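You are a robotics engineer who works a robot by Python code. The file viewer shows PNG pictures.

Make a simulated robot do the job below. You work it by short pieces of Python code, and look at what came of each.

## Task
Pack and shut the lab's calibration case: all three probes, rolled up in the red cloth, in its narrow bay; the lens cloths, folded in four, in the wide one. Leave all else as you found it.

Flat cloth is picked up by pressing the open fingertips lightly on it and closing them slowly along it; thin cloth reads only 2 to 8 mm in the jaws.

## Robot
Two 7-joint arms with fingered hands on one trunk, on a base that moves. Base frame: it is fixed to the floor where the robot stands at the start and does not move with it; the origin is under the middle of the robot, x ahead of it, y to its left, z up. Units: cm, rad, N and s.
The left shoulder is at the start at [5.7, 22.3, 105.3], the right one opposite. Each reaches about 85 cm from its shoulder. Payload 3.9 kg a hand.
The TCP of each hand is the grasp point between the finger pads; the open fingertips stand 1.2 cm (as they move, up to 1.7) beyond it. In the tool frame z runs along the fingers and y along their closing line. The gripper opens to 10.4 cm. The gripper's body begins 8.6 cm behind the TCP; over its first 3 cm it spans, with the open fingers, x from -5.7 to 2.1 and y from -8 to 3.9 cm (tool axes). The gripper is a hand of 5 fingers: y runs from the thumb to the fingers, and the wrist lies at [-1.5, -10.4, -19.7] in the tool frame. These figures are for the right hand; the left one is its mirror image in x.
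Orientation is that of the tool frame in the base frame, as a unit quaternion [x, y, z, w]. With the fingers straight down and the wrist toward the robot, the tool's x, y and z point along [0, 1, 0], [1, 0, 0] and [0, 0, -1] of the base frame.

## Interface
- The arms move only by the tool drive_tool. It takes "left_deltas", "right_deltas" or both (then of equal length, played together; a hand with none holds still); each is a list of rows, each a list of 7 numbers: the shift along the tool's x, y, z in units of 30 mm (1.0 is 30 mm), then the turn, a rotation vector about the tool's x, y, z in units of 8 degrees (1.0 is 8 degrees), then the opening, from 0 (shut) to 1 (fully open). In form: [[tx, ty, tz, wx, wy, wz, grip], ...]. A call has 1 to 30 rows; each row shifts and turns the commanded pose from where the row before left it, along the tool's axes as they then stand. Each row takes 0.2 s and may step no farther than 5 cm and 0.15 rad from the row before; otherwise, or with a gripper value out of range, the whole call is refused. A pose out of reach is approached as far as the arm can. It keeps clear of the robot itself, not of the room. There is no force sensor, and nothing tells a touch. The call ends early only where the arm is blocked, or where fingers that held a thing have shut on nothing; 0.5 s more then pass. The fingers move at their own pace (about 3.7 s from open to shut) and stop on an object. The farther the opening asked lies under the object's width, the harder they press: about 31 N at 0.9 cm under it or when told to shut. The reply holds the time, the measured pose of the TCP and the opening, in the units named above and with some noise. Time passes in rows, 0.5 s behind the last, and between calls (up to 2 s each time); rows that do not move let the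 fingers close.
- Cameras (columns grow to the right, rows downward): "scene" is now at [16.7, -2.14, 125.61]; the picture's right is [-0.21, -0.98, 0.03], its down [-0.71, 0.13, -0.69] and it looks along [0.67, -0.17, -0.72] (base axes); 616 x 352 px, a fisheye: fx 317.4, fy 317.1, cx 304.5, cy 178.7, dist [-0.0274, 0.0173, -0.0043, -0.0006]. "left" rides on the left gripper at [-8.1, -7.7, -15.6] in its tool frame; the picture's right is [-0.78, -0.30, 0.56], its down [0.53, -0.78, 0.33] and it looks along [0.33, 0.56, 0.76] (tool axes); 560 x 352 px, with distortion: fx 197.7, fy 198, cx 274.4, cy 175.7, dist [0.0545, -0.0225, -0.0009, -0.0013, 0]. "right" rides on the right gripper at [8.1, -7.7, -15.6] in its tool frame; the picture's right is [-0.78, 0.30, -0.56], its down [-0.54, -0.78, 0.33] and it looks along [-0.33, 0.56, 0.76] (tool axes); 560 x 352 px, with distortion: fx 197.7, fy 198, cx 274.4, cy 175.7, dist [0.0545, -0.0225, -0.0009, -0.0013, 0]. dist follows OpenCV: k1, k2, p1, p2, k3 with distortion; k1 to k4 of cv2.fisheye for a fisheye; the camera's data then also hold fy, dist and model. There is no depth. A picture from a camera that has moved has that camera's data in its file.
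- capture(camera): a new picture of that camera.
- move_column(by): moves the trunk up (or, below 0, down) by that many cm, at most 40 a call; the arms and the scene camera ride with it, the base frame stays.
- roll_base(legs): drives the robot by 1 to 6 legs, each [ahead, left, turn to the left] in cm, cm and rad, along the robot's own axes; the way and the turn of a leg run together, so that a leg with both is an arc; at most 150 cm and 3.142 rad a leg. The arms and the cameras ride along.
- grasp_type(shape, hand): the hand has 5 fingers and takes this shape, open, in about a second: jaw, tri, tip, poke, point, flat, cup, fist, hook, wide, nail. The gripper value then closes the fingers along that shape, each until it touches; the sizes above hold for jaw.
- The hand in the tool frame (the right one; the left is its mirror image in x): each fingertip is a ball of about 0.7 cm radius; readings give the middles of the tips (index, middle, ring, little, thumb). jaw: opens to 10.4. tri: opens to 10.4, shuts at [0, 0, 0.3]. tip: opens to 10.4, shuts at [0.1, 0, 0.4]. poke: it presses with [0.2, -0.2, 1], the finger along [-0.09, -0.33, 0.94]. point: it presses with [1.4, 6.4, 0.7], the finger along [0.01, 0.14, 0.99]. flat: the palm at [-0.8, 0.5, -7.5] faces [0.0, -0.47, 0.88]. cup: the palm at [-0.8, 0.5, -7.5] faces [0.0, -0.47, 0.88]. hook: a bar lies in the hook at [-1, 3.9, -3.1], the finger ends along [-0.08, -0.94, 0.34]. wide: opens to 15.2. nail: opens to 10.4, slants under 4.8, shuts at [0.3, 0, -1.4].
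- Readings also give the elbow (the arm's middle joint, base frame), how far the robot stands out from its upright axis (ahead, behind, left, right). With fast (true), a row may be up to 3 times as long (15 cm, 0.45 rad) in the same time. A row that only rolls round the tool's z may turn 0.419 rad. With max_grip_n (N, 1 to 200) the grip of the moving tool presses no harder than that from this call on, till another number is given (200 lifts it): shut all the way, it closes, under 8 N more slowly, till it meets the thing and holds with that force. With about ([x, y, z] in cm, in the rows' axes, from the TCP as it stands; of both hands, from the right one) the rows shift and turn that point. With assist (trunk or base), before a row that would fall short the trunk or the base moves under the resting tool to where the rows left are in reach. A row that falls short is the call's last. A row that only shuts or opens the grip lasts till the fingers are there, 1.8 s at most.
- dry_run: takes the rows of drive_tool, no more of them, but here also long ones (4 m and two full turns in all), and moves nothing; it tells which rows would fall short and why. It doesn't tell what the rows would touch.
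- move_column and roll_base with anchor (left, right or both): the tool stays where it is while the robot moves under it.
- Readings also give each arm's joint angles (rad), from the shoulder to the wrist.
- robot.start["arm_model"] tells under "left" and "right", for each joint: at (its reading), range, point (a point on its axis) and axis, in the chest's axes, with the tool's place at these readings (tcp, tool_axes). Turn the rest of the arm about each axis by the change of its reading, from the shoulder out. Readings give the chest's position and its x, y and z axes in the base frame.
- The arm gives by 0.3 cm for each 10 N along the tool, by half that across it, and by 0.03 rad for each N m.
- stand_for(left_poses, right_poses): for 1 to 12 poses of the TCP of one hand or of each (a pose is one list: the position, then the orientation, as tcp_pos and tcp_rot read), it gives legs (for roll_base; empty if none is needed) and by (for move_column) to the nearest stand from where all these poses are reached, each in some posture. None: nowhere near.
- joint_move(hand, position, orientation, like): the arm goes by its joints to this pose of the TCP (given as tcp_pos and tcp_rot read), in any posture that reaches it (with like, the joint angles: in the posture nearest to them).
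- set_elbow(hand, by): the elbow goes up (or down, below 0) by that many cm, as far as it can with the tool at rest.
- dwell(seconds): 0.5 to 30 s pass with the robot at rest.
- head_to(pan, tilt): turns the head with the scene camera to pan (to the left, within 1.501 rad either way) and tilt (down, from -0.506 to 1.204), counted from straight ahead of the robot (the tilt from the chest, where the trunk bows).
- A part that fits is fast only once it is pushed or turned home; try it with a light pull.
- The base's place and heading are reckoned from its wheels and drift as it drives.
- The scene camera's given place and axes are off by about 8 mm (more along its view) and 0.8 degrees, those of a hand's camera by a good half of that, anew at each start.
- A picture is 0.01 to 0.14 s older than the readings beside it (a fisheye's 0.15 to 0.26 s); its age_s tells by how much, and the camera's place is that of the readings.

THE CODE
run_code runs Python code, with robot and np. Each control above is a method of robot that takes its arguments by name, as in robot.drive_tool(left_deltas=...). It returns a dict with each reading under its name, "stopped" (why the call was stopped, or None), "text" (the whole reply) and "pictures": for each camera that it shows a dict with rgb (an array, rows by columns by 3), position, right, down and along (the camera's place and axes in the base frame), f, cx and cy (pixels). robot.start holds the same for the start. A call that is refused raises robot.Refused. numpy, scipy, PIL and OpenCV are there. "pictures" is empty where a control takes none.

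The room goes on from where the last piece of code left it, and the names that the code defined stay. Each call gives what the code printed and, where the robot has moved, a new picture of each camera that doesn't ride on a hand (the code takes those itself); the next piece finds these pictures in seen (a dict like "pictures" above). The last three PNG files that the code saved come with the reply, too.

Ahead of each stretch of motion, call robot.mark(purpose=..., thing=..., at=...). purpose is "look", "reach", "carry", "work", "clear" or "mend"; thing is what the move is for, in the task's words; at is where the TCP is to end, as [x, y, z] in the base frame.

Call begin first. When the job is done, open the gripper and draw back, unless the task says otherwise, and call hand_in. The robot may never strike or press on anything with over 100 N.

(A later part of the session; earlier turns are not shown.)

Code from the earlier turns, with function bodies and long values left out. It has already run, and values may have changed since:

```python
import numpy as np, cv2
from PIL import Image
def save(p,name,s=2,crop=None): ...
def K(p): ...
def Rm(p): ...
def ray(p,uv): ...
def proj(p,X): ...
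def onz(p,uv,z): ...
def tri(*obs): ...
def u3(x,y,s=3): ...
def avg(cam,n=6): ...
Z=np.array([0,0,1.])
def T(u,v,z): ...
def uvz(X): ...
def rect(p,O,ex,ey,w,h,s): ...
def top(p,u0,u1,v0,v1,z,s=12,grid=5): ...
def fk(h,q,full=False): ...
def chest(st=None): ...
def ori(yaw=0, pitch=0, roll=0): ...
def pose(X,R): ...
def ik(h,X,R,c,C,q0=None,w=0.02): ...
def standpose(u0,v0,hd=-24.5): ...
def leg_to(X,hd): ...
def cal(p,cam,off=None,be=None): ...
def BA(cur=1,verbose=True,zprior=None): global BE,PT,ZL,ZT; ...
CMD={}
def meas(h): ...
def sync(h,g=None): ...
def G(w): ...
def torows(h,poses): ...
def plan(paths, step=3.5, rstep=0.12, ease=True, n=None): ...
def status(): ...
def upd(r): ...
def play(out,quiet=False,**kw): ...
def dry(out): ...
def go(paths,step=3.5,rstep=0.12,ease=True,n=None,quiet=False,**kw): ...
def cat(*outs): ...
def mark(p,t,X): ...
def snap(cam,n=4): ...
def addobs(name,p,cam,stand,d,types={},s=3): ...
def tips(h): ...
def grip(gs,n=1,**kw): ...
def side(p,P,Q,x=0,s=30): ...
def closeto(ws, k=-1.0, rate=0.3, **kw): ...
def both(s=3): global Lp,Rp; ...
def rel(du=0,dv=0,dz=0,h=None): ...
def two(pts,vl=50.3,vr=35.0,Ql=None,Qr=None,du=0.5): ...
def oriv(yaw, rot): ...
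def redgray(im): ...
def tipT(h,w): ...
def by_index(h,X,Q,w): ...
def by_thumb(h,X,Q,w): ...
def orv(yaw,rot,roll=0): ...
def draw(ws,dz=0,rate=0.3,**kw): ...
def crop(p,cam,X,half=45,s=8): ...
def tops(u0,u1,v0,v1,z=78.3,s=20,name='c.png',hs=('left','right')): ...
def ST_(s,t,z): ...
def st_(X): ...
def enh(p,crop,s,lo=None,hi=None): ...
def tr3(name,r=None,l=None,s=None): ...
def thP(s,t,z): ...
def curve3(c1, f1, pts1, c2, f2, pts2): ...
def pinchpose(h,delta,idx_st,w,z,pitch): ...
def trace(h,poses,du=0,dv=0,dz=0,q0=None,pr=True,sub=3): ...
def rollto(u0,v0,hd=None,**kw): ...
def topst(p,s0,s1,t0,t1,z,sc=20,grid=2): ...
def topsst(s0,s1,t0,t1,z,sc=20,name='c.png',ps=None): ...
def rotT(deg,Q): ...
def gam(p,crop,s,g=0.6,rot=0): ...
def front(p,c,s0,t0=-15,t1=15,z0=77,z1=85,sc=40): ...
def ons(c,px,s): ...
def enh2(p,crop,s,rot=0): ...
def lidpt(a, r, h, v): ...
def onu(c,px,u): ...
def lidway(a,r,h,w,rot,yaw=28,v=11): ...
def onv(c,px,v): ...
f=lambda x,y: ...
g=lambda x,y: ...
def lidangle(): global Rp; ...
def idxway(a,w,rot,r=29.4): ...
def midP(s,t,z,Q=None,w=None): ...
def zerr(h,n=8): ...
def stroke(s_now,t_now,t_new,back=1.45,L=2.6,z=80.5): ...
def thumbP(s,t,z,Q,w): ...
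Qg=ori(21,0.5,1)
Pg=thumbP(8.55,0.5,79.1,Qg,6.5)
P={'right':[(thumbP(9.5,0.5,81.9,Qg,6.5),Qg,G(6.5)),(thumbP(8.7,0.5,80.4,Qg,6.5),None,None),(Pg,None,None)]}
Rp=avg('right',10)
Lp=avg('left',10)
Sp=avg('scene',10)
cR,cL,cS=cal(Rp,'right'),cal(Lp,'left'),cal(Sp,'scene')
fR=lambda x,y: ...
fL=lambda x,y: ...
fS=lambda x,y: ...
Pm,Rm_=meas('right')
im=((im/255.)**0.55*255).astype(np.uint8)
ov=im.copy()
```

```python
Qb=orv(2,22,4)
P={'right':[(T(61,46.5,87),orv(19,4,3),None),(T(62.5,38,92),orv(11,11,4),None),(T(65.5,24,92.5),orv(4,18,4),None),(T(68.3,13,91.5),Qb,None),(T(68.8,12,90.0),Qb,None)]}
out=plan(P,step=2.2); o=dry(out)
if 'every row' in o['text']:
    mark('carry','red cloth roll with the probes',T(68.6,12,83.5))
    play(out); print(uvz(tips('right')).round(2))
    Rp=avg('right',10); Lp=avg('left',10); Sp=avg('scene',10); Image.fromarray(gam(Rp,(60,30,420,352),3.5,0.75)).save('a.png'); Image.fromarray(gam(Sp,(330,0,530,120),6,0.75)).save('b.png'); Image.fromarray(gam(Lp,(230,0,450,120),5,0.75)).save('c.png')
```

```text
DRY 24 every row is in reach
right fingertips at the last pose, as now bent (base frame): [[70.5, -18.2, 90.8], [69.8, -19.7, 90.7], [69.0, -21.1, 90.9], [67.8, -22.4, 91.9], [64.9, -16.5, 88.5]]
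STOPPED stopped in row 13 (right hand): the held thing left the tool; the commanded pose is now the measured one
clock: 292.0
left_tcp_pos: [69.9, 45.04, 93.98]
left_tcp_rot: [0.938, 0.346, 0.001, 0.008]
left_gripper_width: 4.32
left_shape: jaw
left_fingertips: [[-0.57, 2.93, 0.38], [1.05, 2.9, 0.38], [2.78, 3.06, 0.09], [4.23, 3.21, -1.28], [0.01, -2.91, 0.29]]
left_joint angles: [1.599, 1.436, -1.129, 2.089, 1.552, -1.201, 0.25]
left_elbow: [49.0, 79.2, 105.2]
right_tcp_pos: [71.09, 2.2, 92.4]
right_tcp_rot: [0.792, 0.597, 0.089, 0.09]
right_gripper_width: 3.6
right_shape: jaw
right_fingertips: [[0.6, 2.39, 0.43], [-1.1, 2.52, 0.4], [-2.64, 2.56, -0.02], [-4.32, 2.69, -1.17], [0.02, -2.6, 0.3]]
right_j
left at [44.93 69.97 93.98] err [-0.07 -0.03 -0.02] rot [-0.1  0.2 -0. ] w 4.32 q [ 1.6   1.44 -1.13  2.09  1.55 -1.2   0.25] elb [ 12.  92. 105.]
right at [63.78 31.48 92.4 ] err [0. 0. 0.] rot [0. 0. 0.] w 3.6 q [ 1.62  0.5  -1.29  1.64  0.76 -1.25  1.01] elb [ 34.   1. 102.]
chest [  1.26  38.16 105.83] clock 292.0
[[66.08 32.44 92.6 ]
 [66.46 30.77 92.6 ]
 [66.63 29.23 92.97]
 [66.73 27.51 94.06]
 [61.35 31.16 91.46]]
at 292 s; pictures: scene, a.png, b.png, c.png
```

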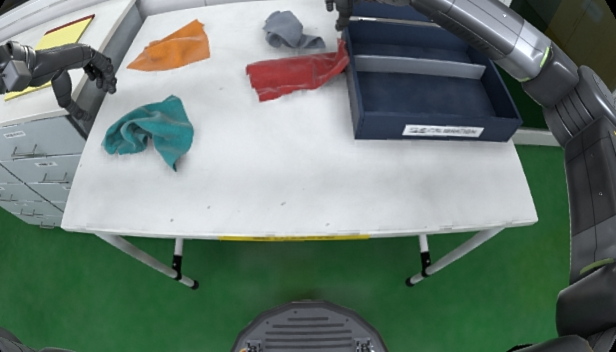

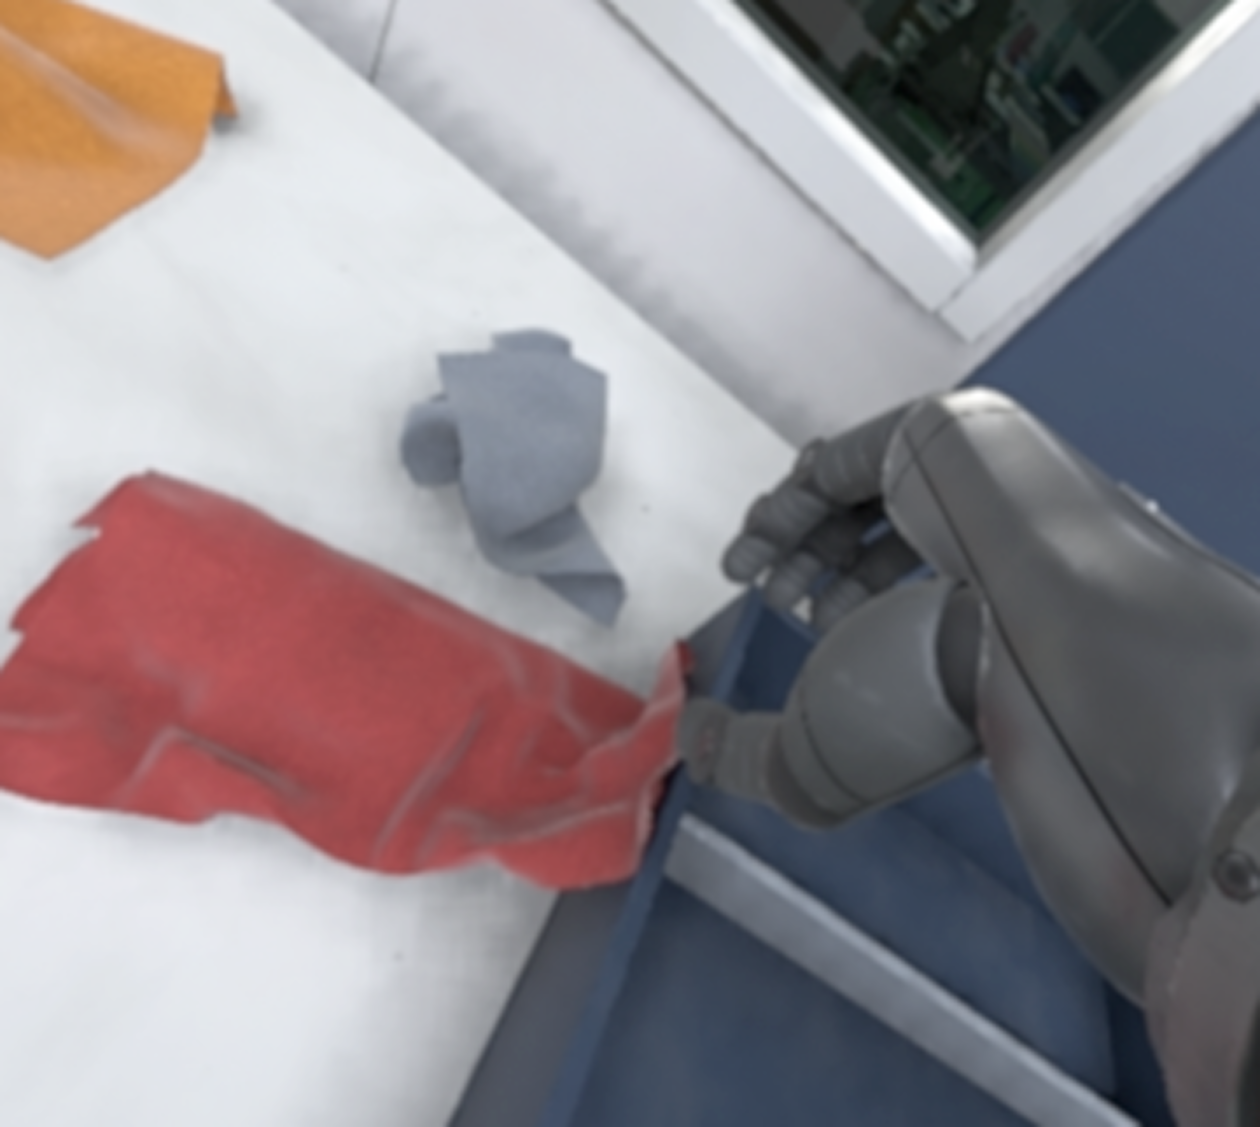

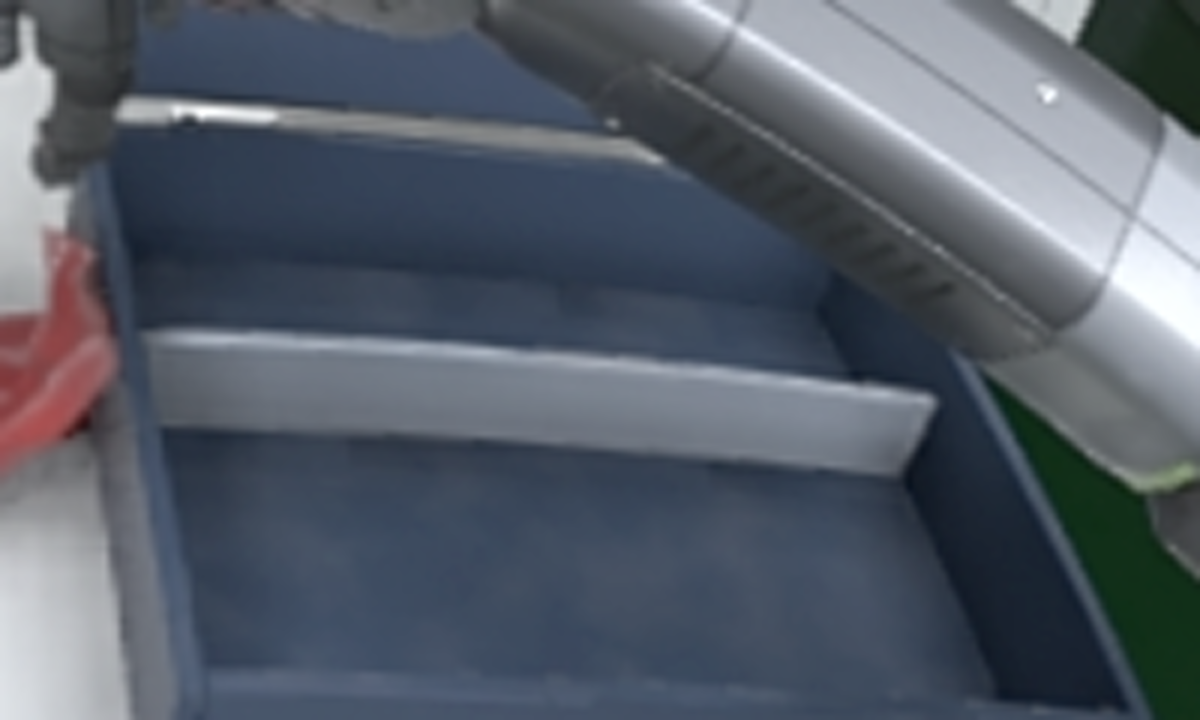

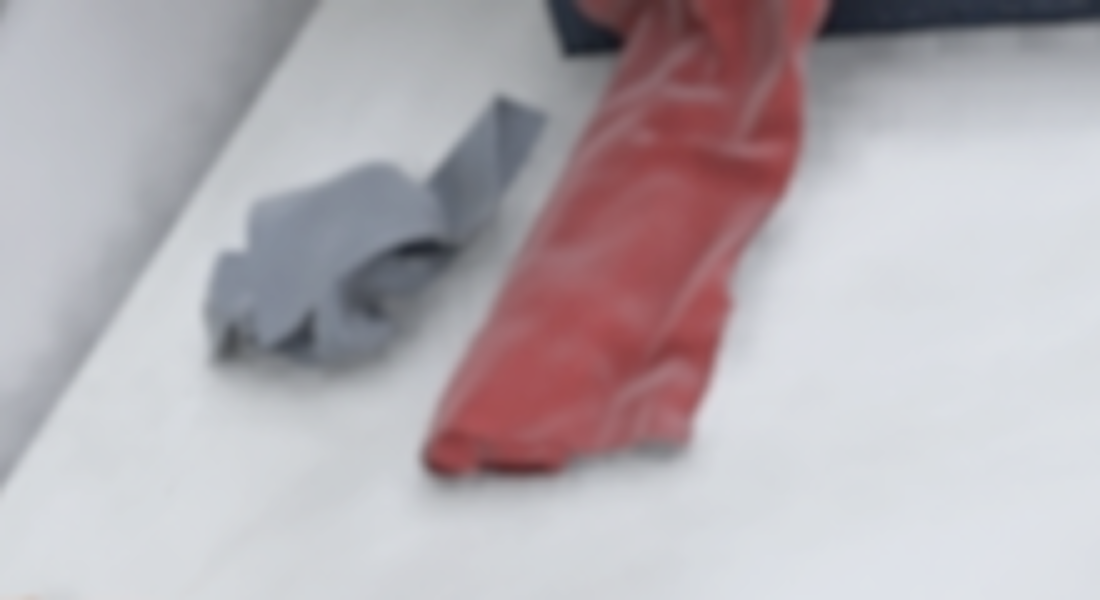

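```python
Rp=avg('right',12); Lp=avg('left',12); Sp=avg('scene',12)
save(Rp,'a.png',5,(20,130,290,310)); save(Sp,'b.png',9,(235,25,365,110))
ims=[top(cal(p,c),52,76,24,58,79.0,19,2) for p,c in((Rp,'right'),(Sp,'scene'))]
Image.fromarray(np.hstack(ims)).save('c.png')
```

```text
at 292 s; pictures: a.png, b.png, c.png
```

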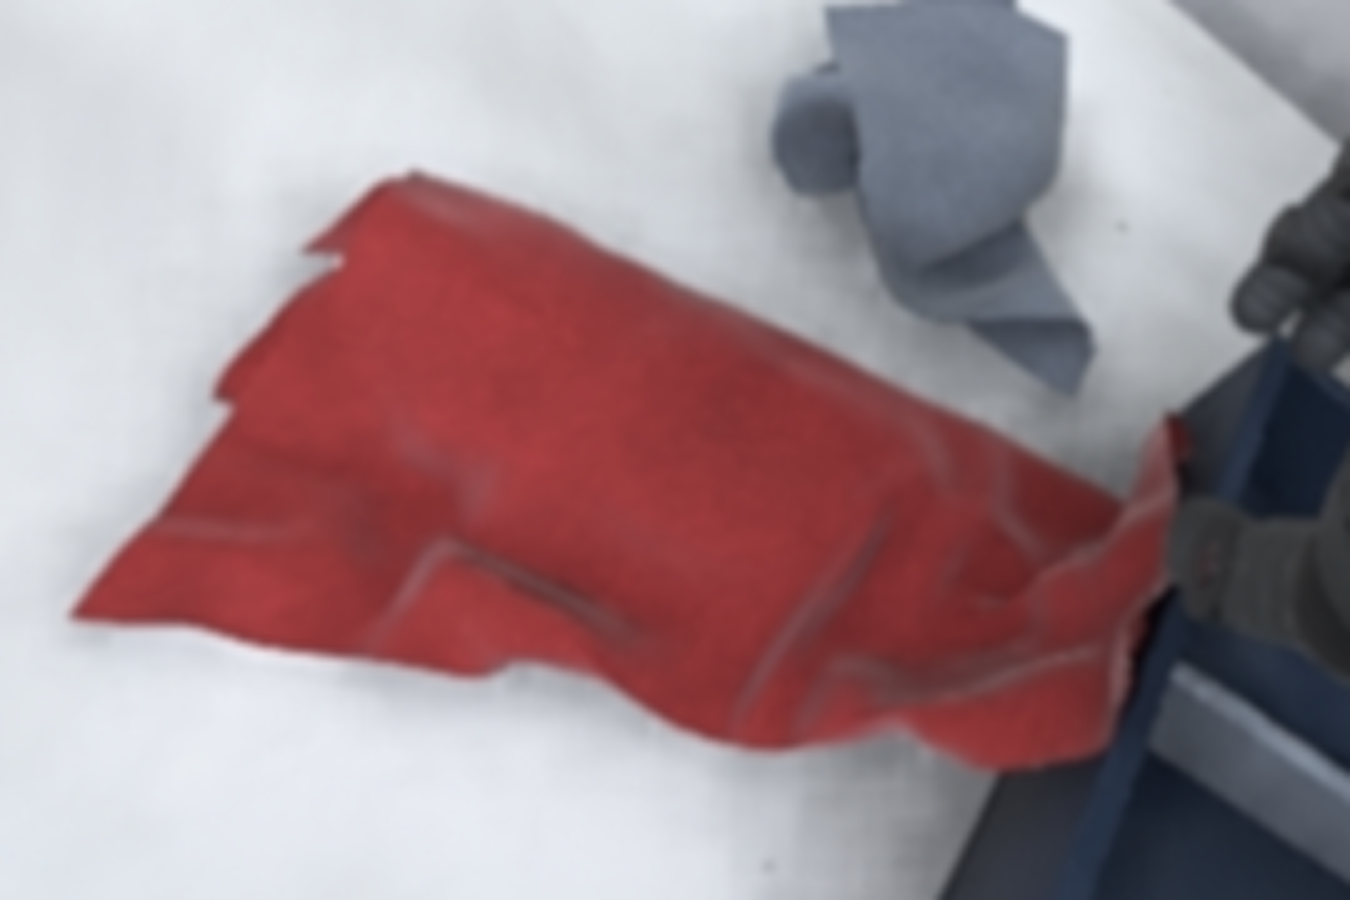

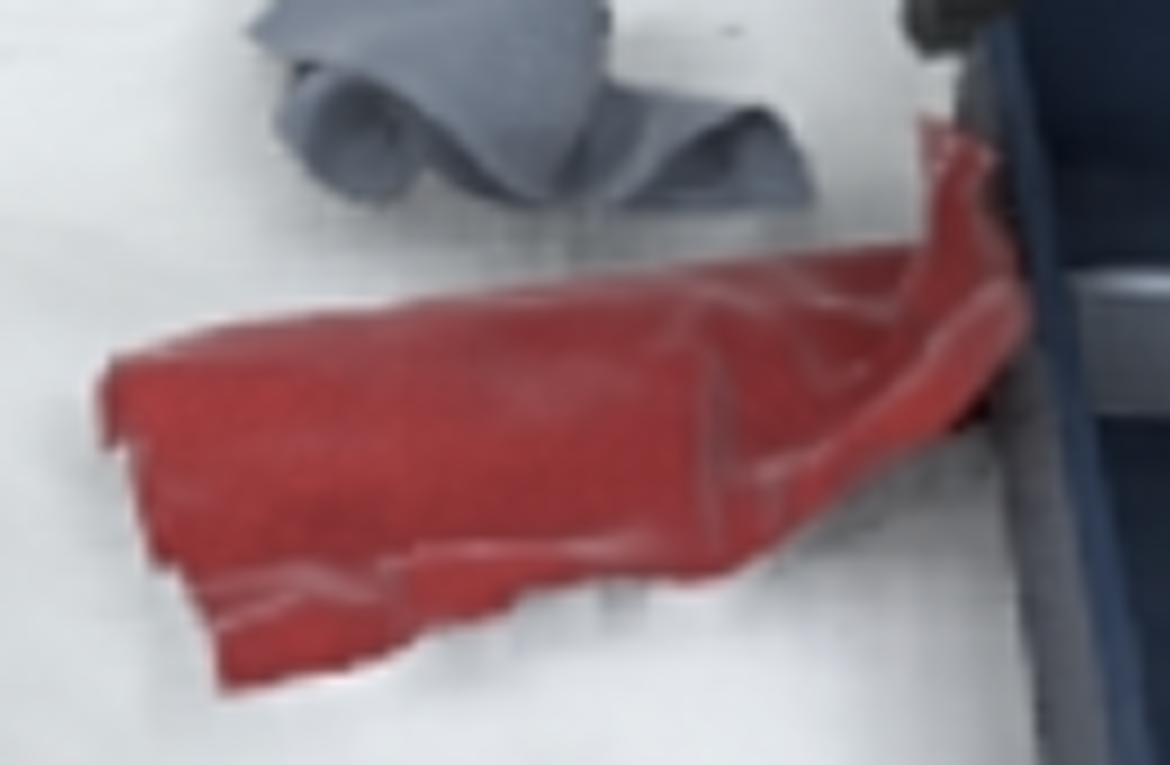

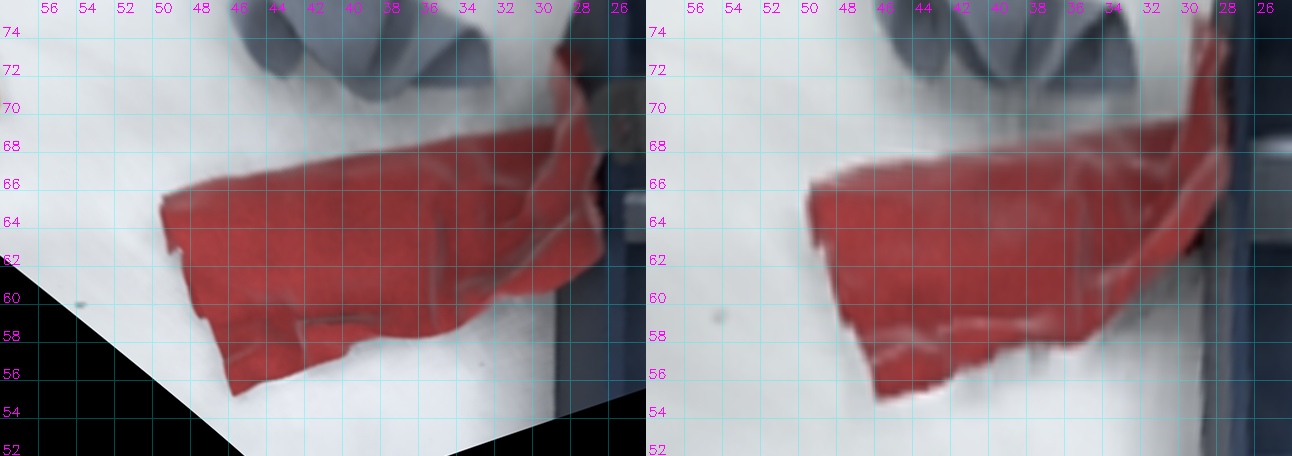

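```python
Qd=ori(10,0.5,1); wd=8.4
Pd=T(63.6,37.6,79.45)
P={'right':[(T(63.7,35,88),ori(10,5,1),G(6.0)),(Pd+Z*4,Qd,G(wd)),(Pd,None,None)]}
mark('mend','red cloth roll',Pd)
out=plan(P,step=1.0); o=dry(out)
if 'every row' in o['text']:
    play(out); print(uvz(tips('right')).round(2))
    go({'right':[(Pd+T(-0.5,-0.1,0),None,G(4.3))]},n=12,ease=False,max_grip_n=4)
    print(uvz(tips('right')).round(2))
    Rp=avg('right',8); save(Rp,'a.png',4,(90,60,400,352))
```

```text
DRY 18 every row is in reach
right fingertips at the last pose, as now bent (base frame): [[75.9, 7.8, 79.1], [75.6, 6.2, 79.1], [75.2, 4.6, 79.5], [74.9, 3.0, 80.6], [70.9, 8.5, 79.2]]
left at [44.94 69.93 94.01] err [-0.06 -0.07  0.01] rot [-0.1  0.  -0. ] w 4.32 q [ 1.6   1.44 -1.13  2.09  1.55 -1.2   0.25] elb [ 12.  92. 105.]
right at [63.59 37.61 79.48] err [-0.01  0.01  0.03] rot [ 0.2 -0.1 -0. ] w 8.45 q [ 1.49  0.26 -1.38  1.33  0.8  -1.2   0.94] elb [36.  9. 98.]
chest [  1.26  38.19 105.87] clock 296.0
[[68.24 39.07 79.16]
 [68.54 37.43 79.12]
 [68.96 35.67 79.39]
 [69.21 34.19 80.88]
 [58.6  36.69 79.19]]
left at [44.92 69.94 94.02] err [-0.08 -0.06  0.02] rot [-0.1  0.  -0. ] w 4.32 q [ 1.6   1.44 -1.13  2.09  1.55 -1.2   0.25] elb [ 12.  92. 105.]
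right at [63.16 37.47 79.46] err [ 0.06 -0.03  0.01] rot [ 0.2 -0.1 -0. ] w 7.9 q [ 1.48  0.27 -1.38  1.35  0.8  -1.21  0.95] elb [36.  9. 98.]
chest [  1.26  38.19 105.87] clock 298.7
[[67.43 38.84 79.08]
 [67.8  37.18 79.12]
 [67.72 35.49 79.49]
 [68.11 33.9  80.56]
 [59.08 36.8  79.07]]
at 299 s; pictures: scene, a.png
```

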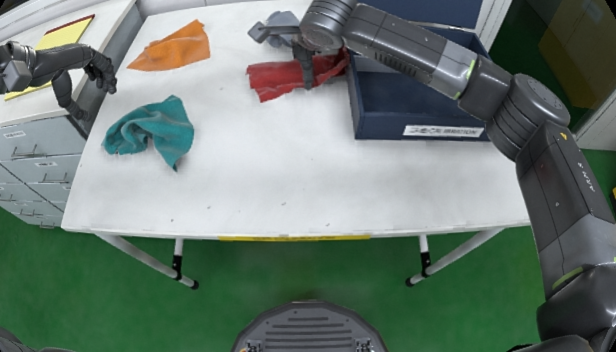

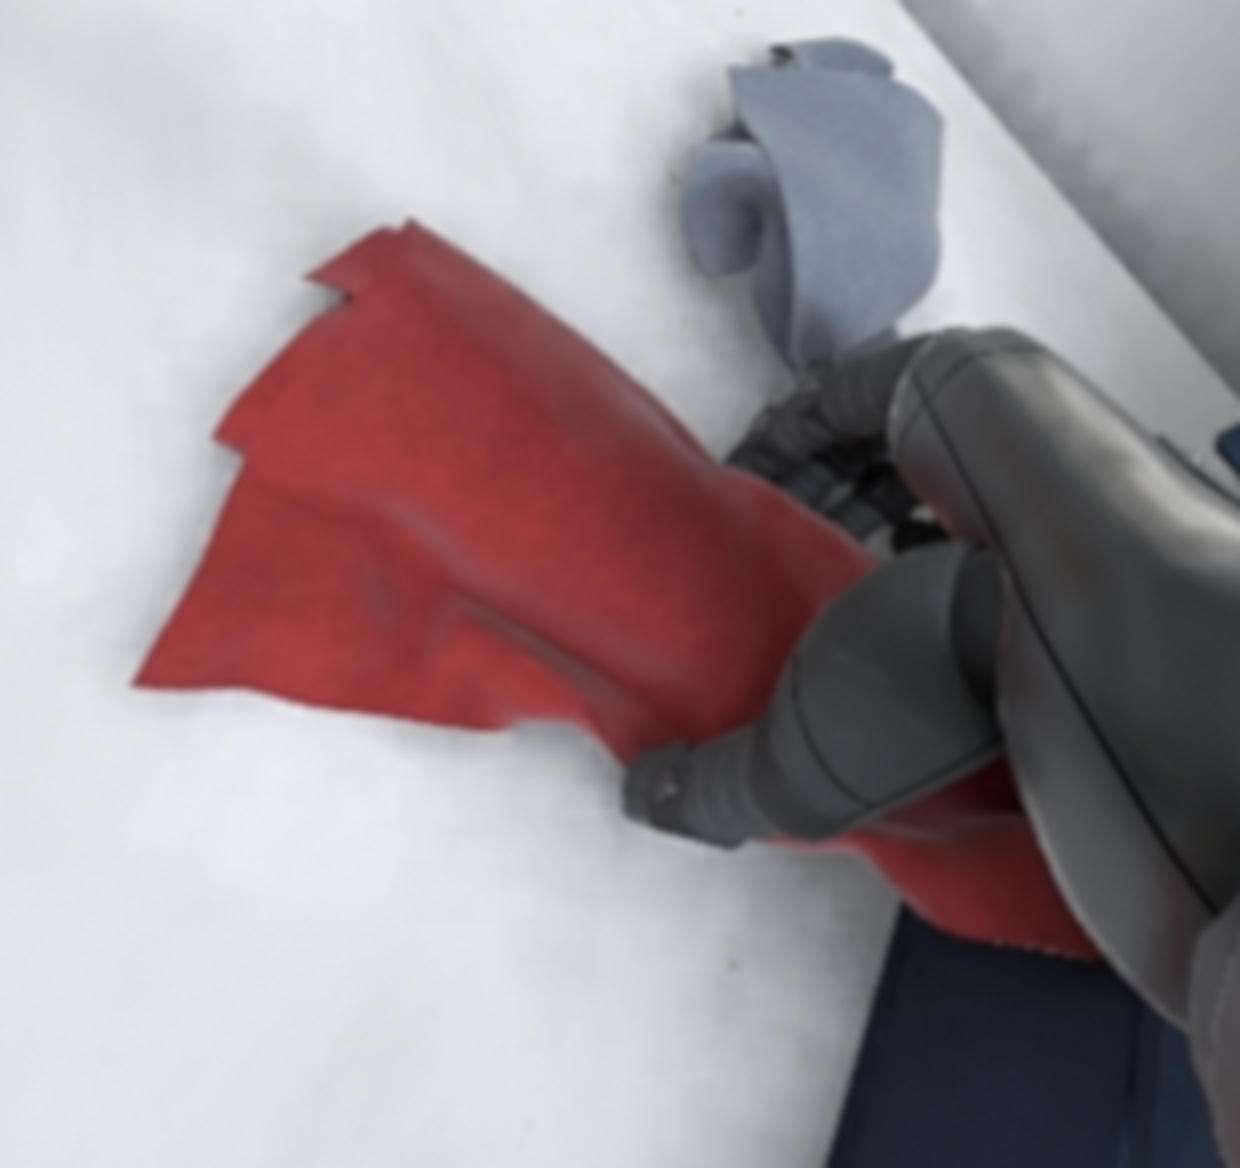

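```python
r=robot.capture(camera='right'); upd(r); status(); print(uvz(tips('right')).round(1))
Rp=avg('right');Lp=avg('left');Sp=avg('scene')
save(Rp,'a.png',3,(0,0,420,352));save(Lp,'b.png',2);save(Sp,'c.png',2)
```

```text
left at [44.92 69.94 94.02] err [-0.08 -0.06  0.02] rot [-0.1  0.  -0. ] w 4.32 q [ 1.6   1.44 -1.13  2.09  1.55 -1.2   0.25] elb [ 12.  92. 105.]
right at [63.16 37.47 79.46] err [ 0.06 -0.03  0.01] rot [ 0.2 -0.1 -0. ] w 7.9 q [ 1.48  0.27 -1.38  1.35  0.8  -1.21  0.95] elb [36.  9. 98.]
chest [  1.26  38.19 105.87] clock 298.7
[[67.4 38.8 79.1]
 [67.8 37.2 79.1]
 [67.7 35.5 79.5]
 [68.1 33.9 80.6]
 [59.1 36.8 79.1]]
at 299 s; pictures: a.png, b.png, c.png
```

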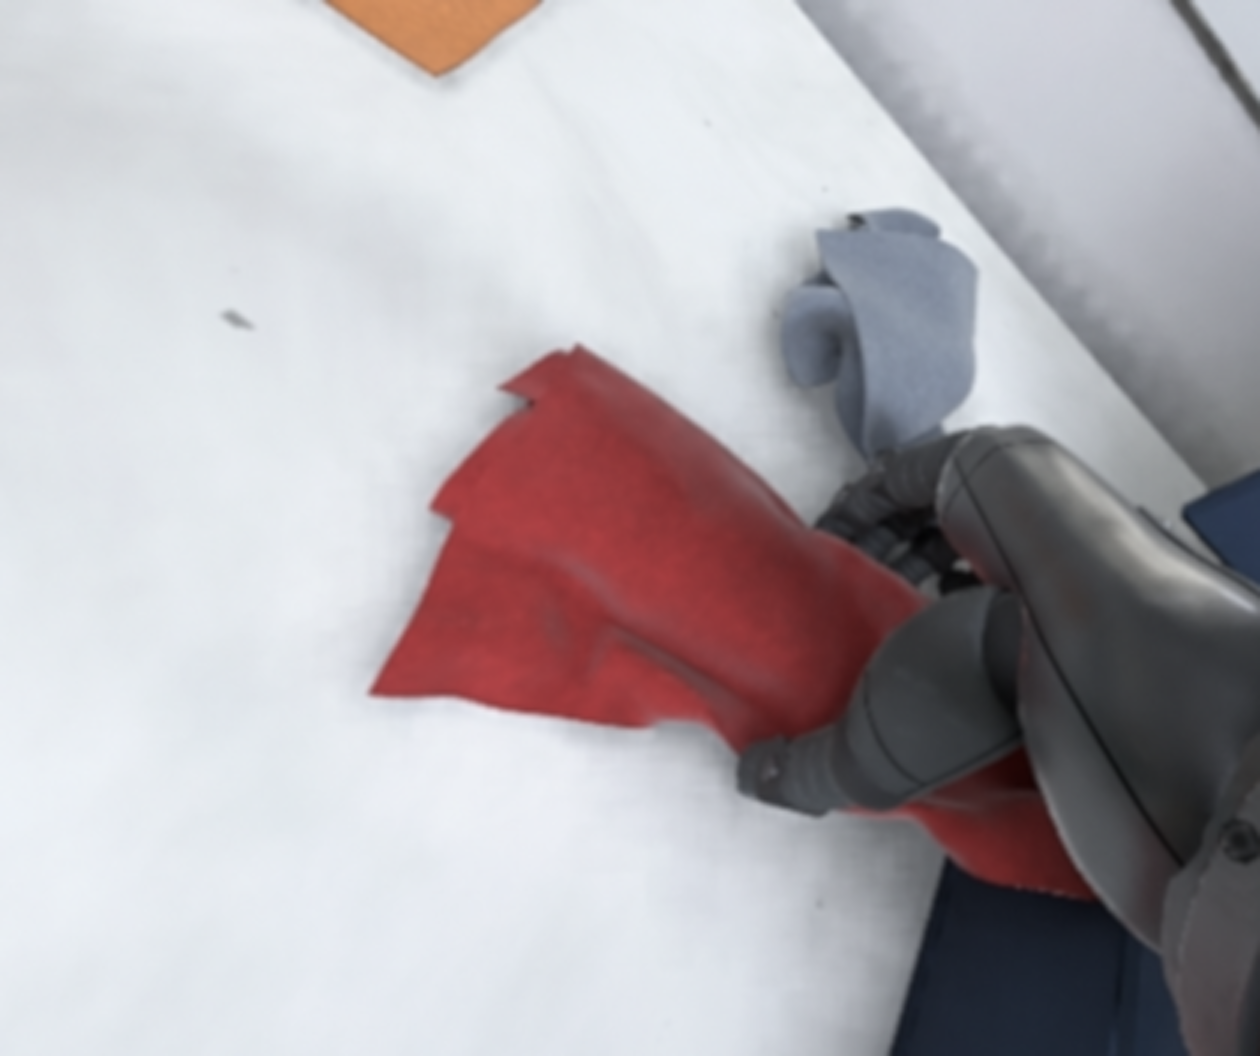

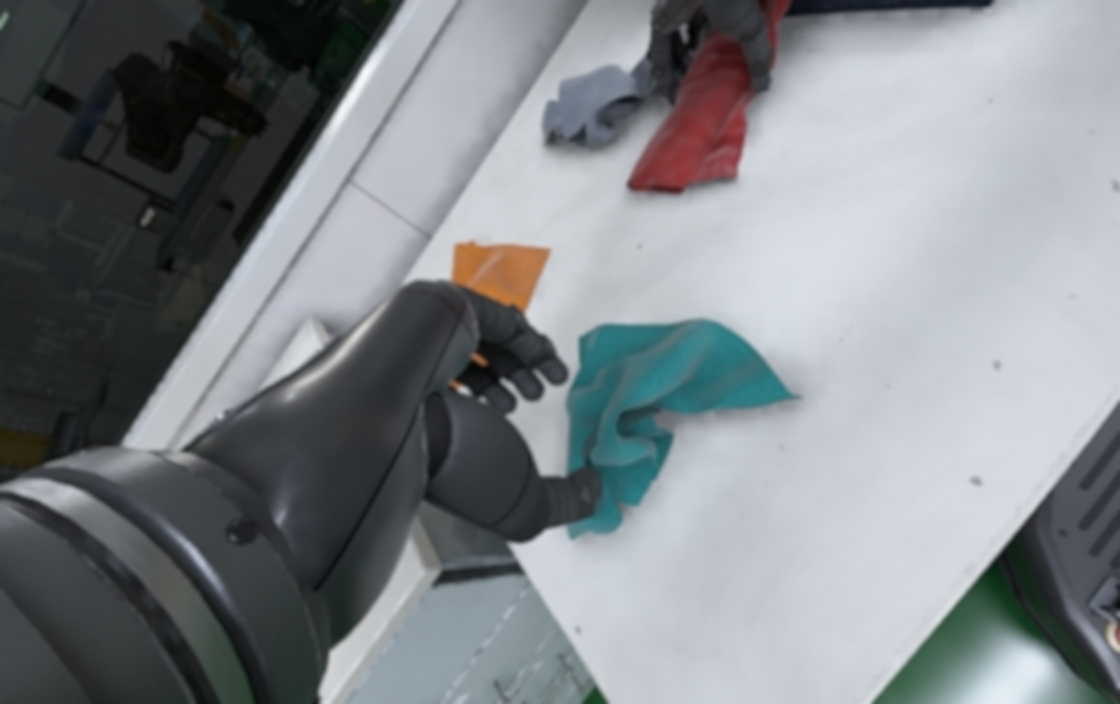

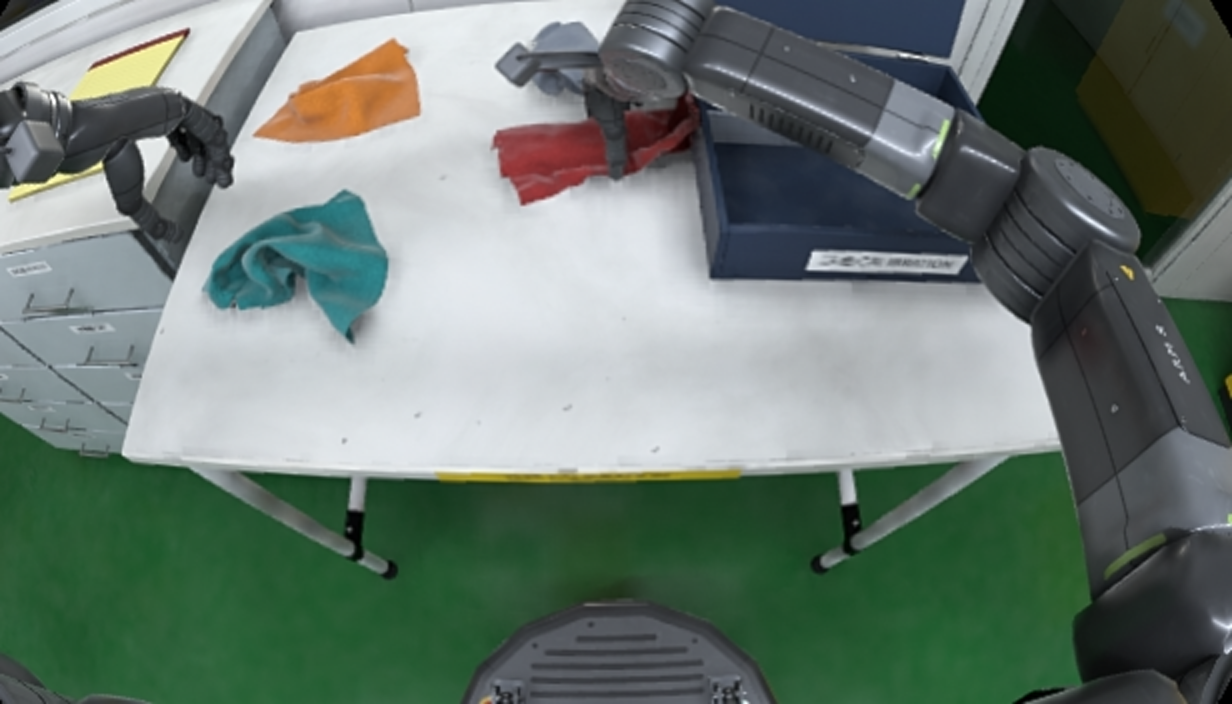

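```python
mark('mend','red cloth with the three probes',CMD['right'][0])
grip({'right':G(4.3)},n=1,max_grip_n=8)
print(uvz(tips('right')).round(1))
Rp=avg('right',4);save(Rp,'a.png',3,(0,0,420,352))
```

```text
left at [44.93 69.94 94.01] err [-0.07 -0.06  0.01] rot [-0.1  0.  -0. ] w 4.32 q [ 1.6   1.44 -1.13  2.09  1.55 -1.2   0.25] elb [ 12.  92. 105.]
right at [63.15 37.47 79.45] err [ 0.05 -0.03  0.  ] rot [ 0.2 -0.1 -0. ] w 6.76 q [ 1.48  0.27 -1.38  1.35  0.8  -1.21  0.95] elb [36.  9. 98.]
chest [  1.26  38.19 105.87] clock 299.4
[[66.9 38.7 78.9]
 [67.5 37.2 79. ]
 [67.5 35.5 79.4]
 [67.9 33.9 80.6]
 [59.9 36.9 79. ]]
at 300 s; pictures: scene, a.png
```

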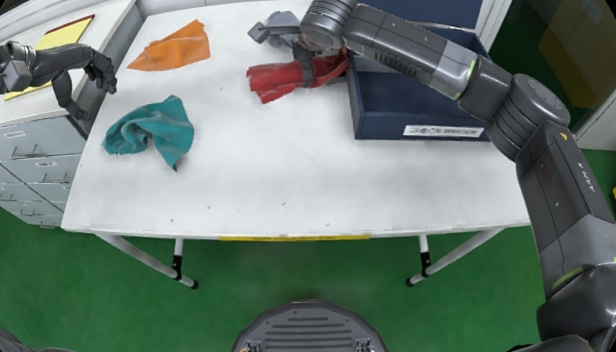

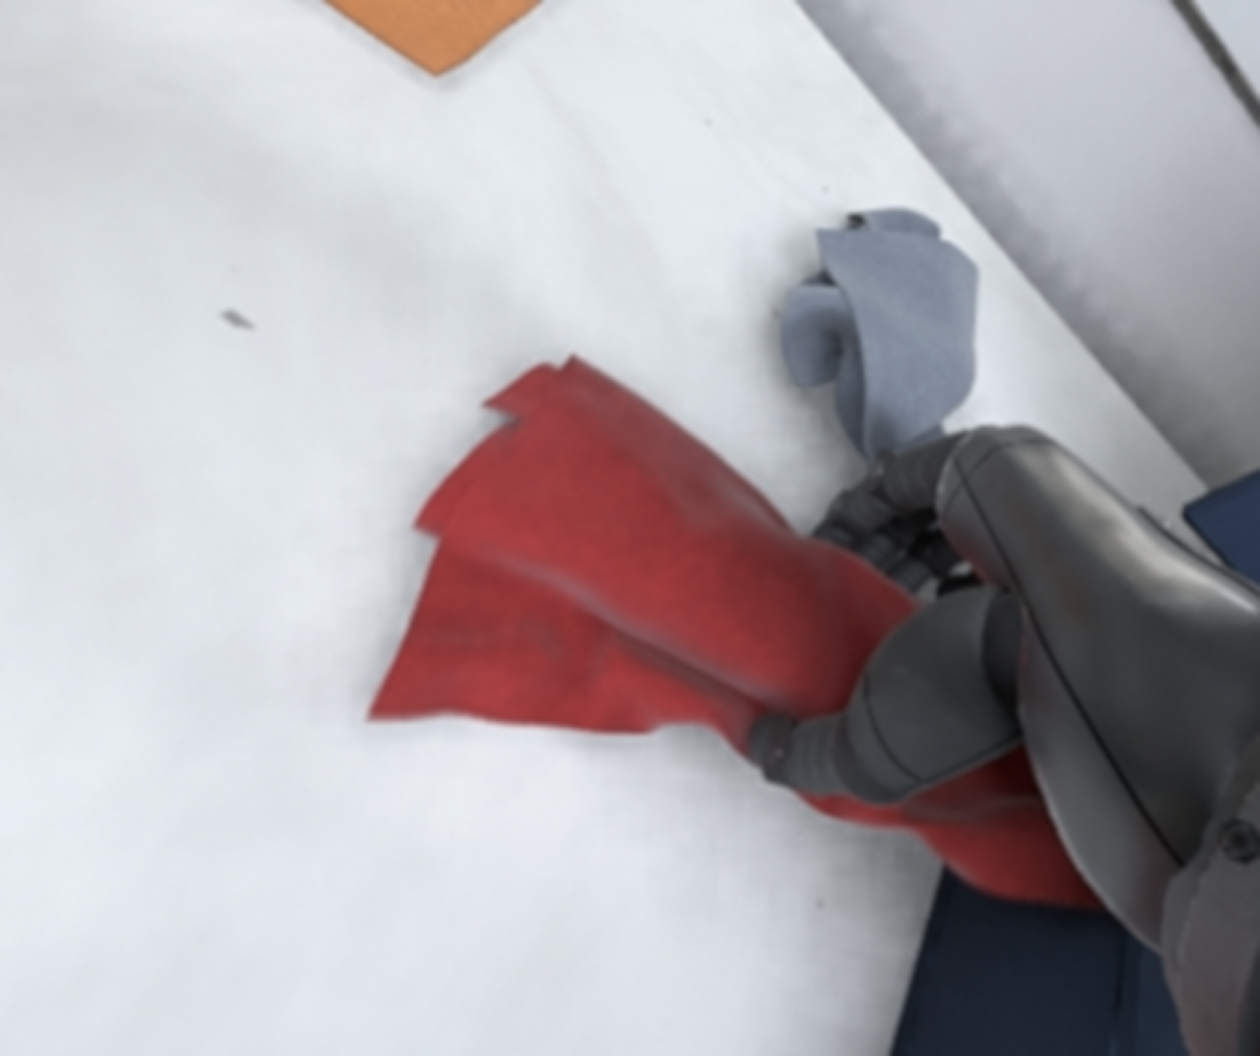

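```python
r=robot.capture(camera='right'); upd(r); status(); print(uvz(tips('right')).round(1)); print(r['text'][:1500])
Rp=avg('right',4);save(Rp,'a.png',3,(0,0,420,352))
Sp=avg('scene');Image.fromarray(gam(Sp,(220,10,380,130),7,0.7)).save('b.png')
Lp=avg('left');Image.fromarray(gam(Lp,(260,0,420,120),7,0.7)).save('c.png')
```

```text
left at [44.93 69.94 94.01] err [-0.07 -0.06  0.01] rot [-0.1  0.  -0. ] w 4.32 q [ 1.6   1.44 -1.13  2.09  1.55 -1.2   0.25] elb [ 12.  92. 105.]
right at [63.15 37.47 79.45] err [ 0.05 -0.03  0.  ] rot [ 0.2 -0.1 -0. ] w 6.76 q [ 1.48  0.27 -1.38  1.35  0.8  -1.21  0.95] elb [36.  9. 98.]
chest [  1.26  38.19 105.87] clock 299.4
[[66.9 38.7 78.9]
 [67.5 37.2 79. ]
 [67.5 35.5 79.4]
 [67.9 33.9 80.6]
 [59.9 36.9 79. ]]
taken
at 301 s; pictures: a.png, b.png, c.png
```

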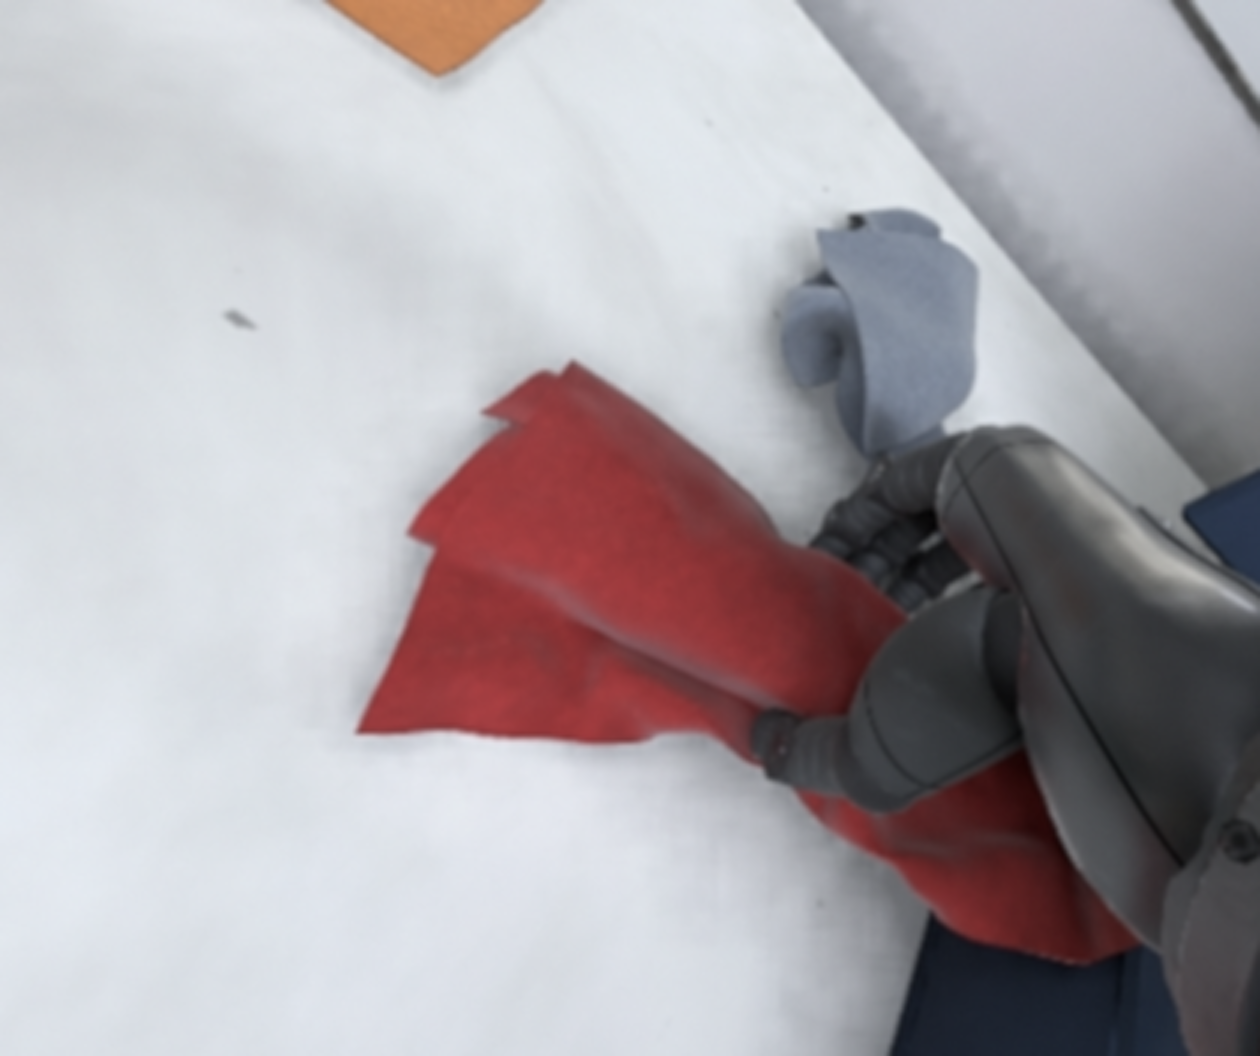

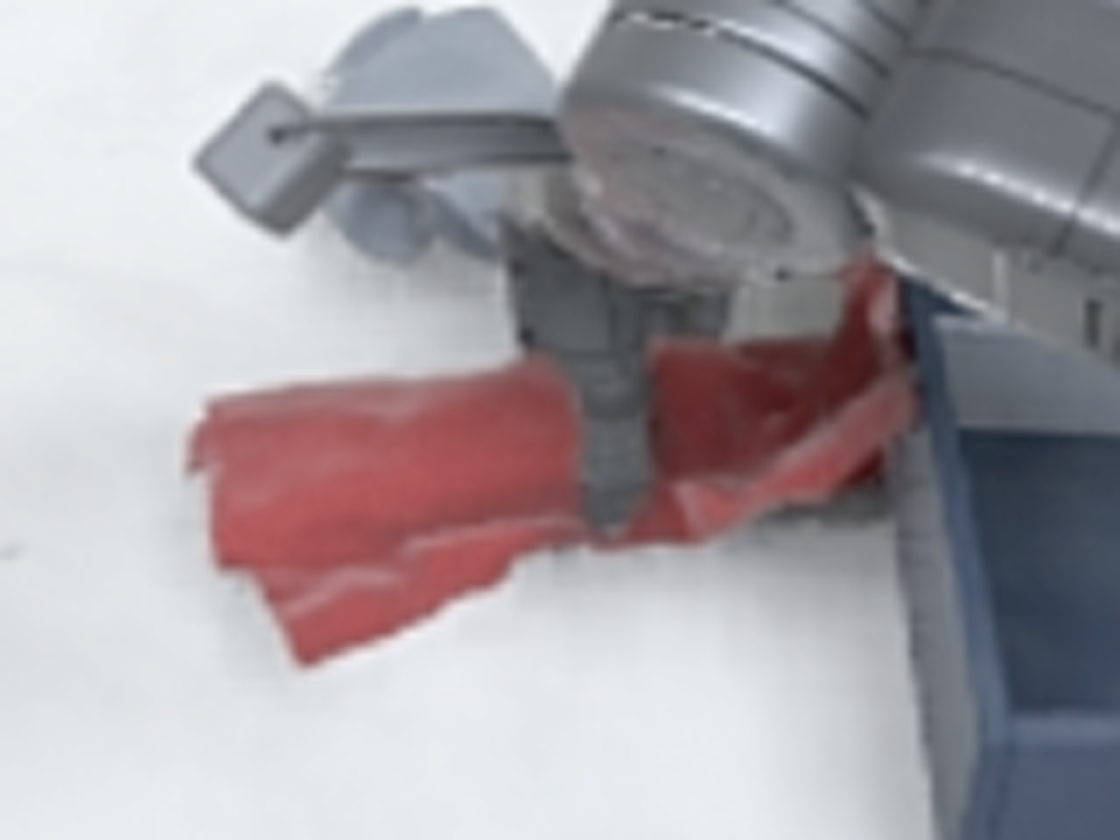

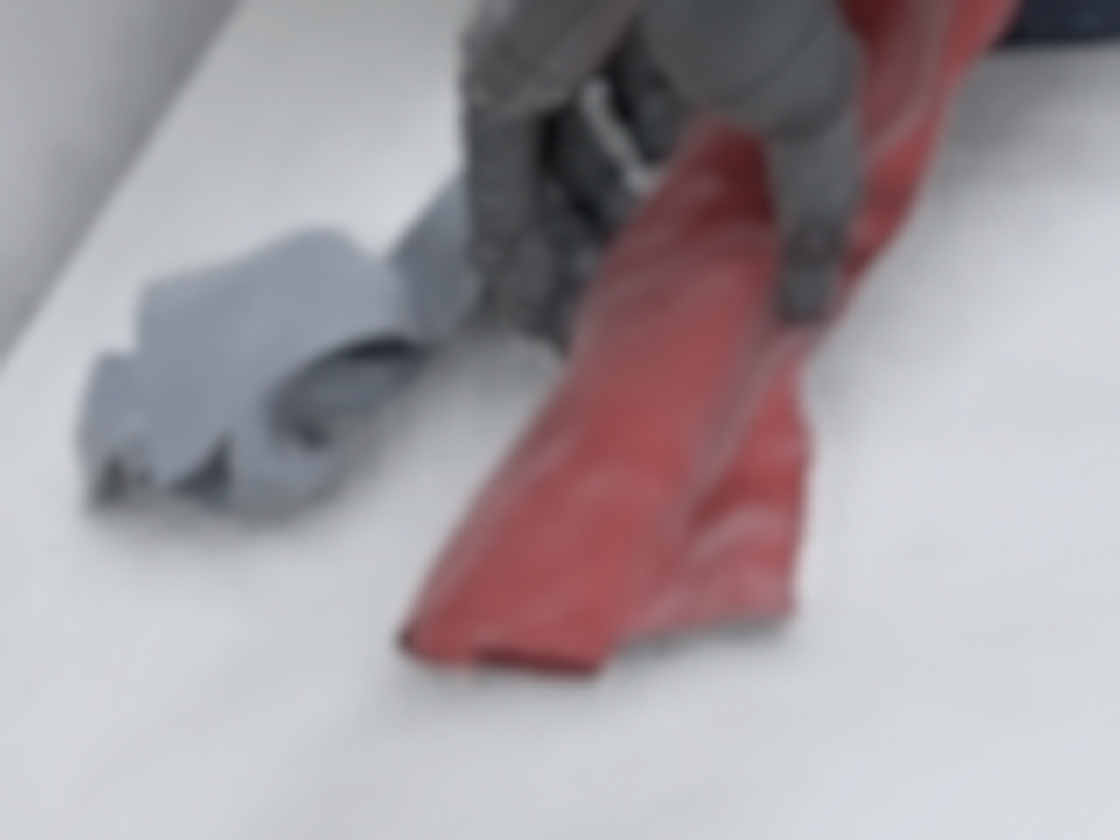

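```python
mark('mend','red cloth with the three probes',T(47,45.3,79.5))
go({'right':[(T(62.6,40.5,79.5),ori(9,0.5,1),None),(T(57,43.8,79.5),ori(7,0.5,1),None),(T(47,45.0,79.5),ori(5,0.5,1),None)]},step=1.6)
print(uvz(tips('right')).round(1))
Rp=avg('right',4);save(Rp,'a.png',3,(0,0,420,352))
Lp=avg('left',4);save(Lp,'b.png',2)
Sp=avg('scene',4);save(Sp,'c.png',2)
```

```text
left at [44.91 69.94 94.  ] err [-0.09 -0.06  0.  ] rot [-0.1  0.  -0. ] w 4.32 q [ 1.6   1.43 -1.13  2.09  1.55 -1.2   0.25] elb [ 12.  92. 105.]
right at [46.96 45.01 79.52] err [-0.04  0.01  0.02] rot [0.1 0.1 0.1] w 4.73 q [ 1.44  0.17 -1.46  1.83  0.65 -1.63  1.47] elb [36. 12. 96.]
chest [  1.19  38.22 105.91] clock 304.5
[[50.  45.9 79.2]
 [50.  44.1 79.3]
 [49.9 42.4 79.4]
 [50.  40.9 80.7]
 [43.7 44.7 79.1]]
at 306 s; pictures: scene, a.png, b.png, c.png
```

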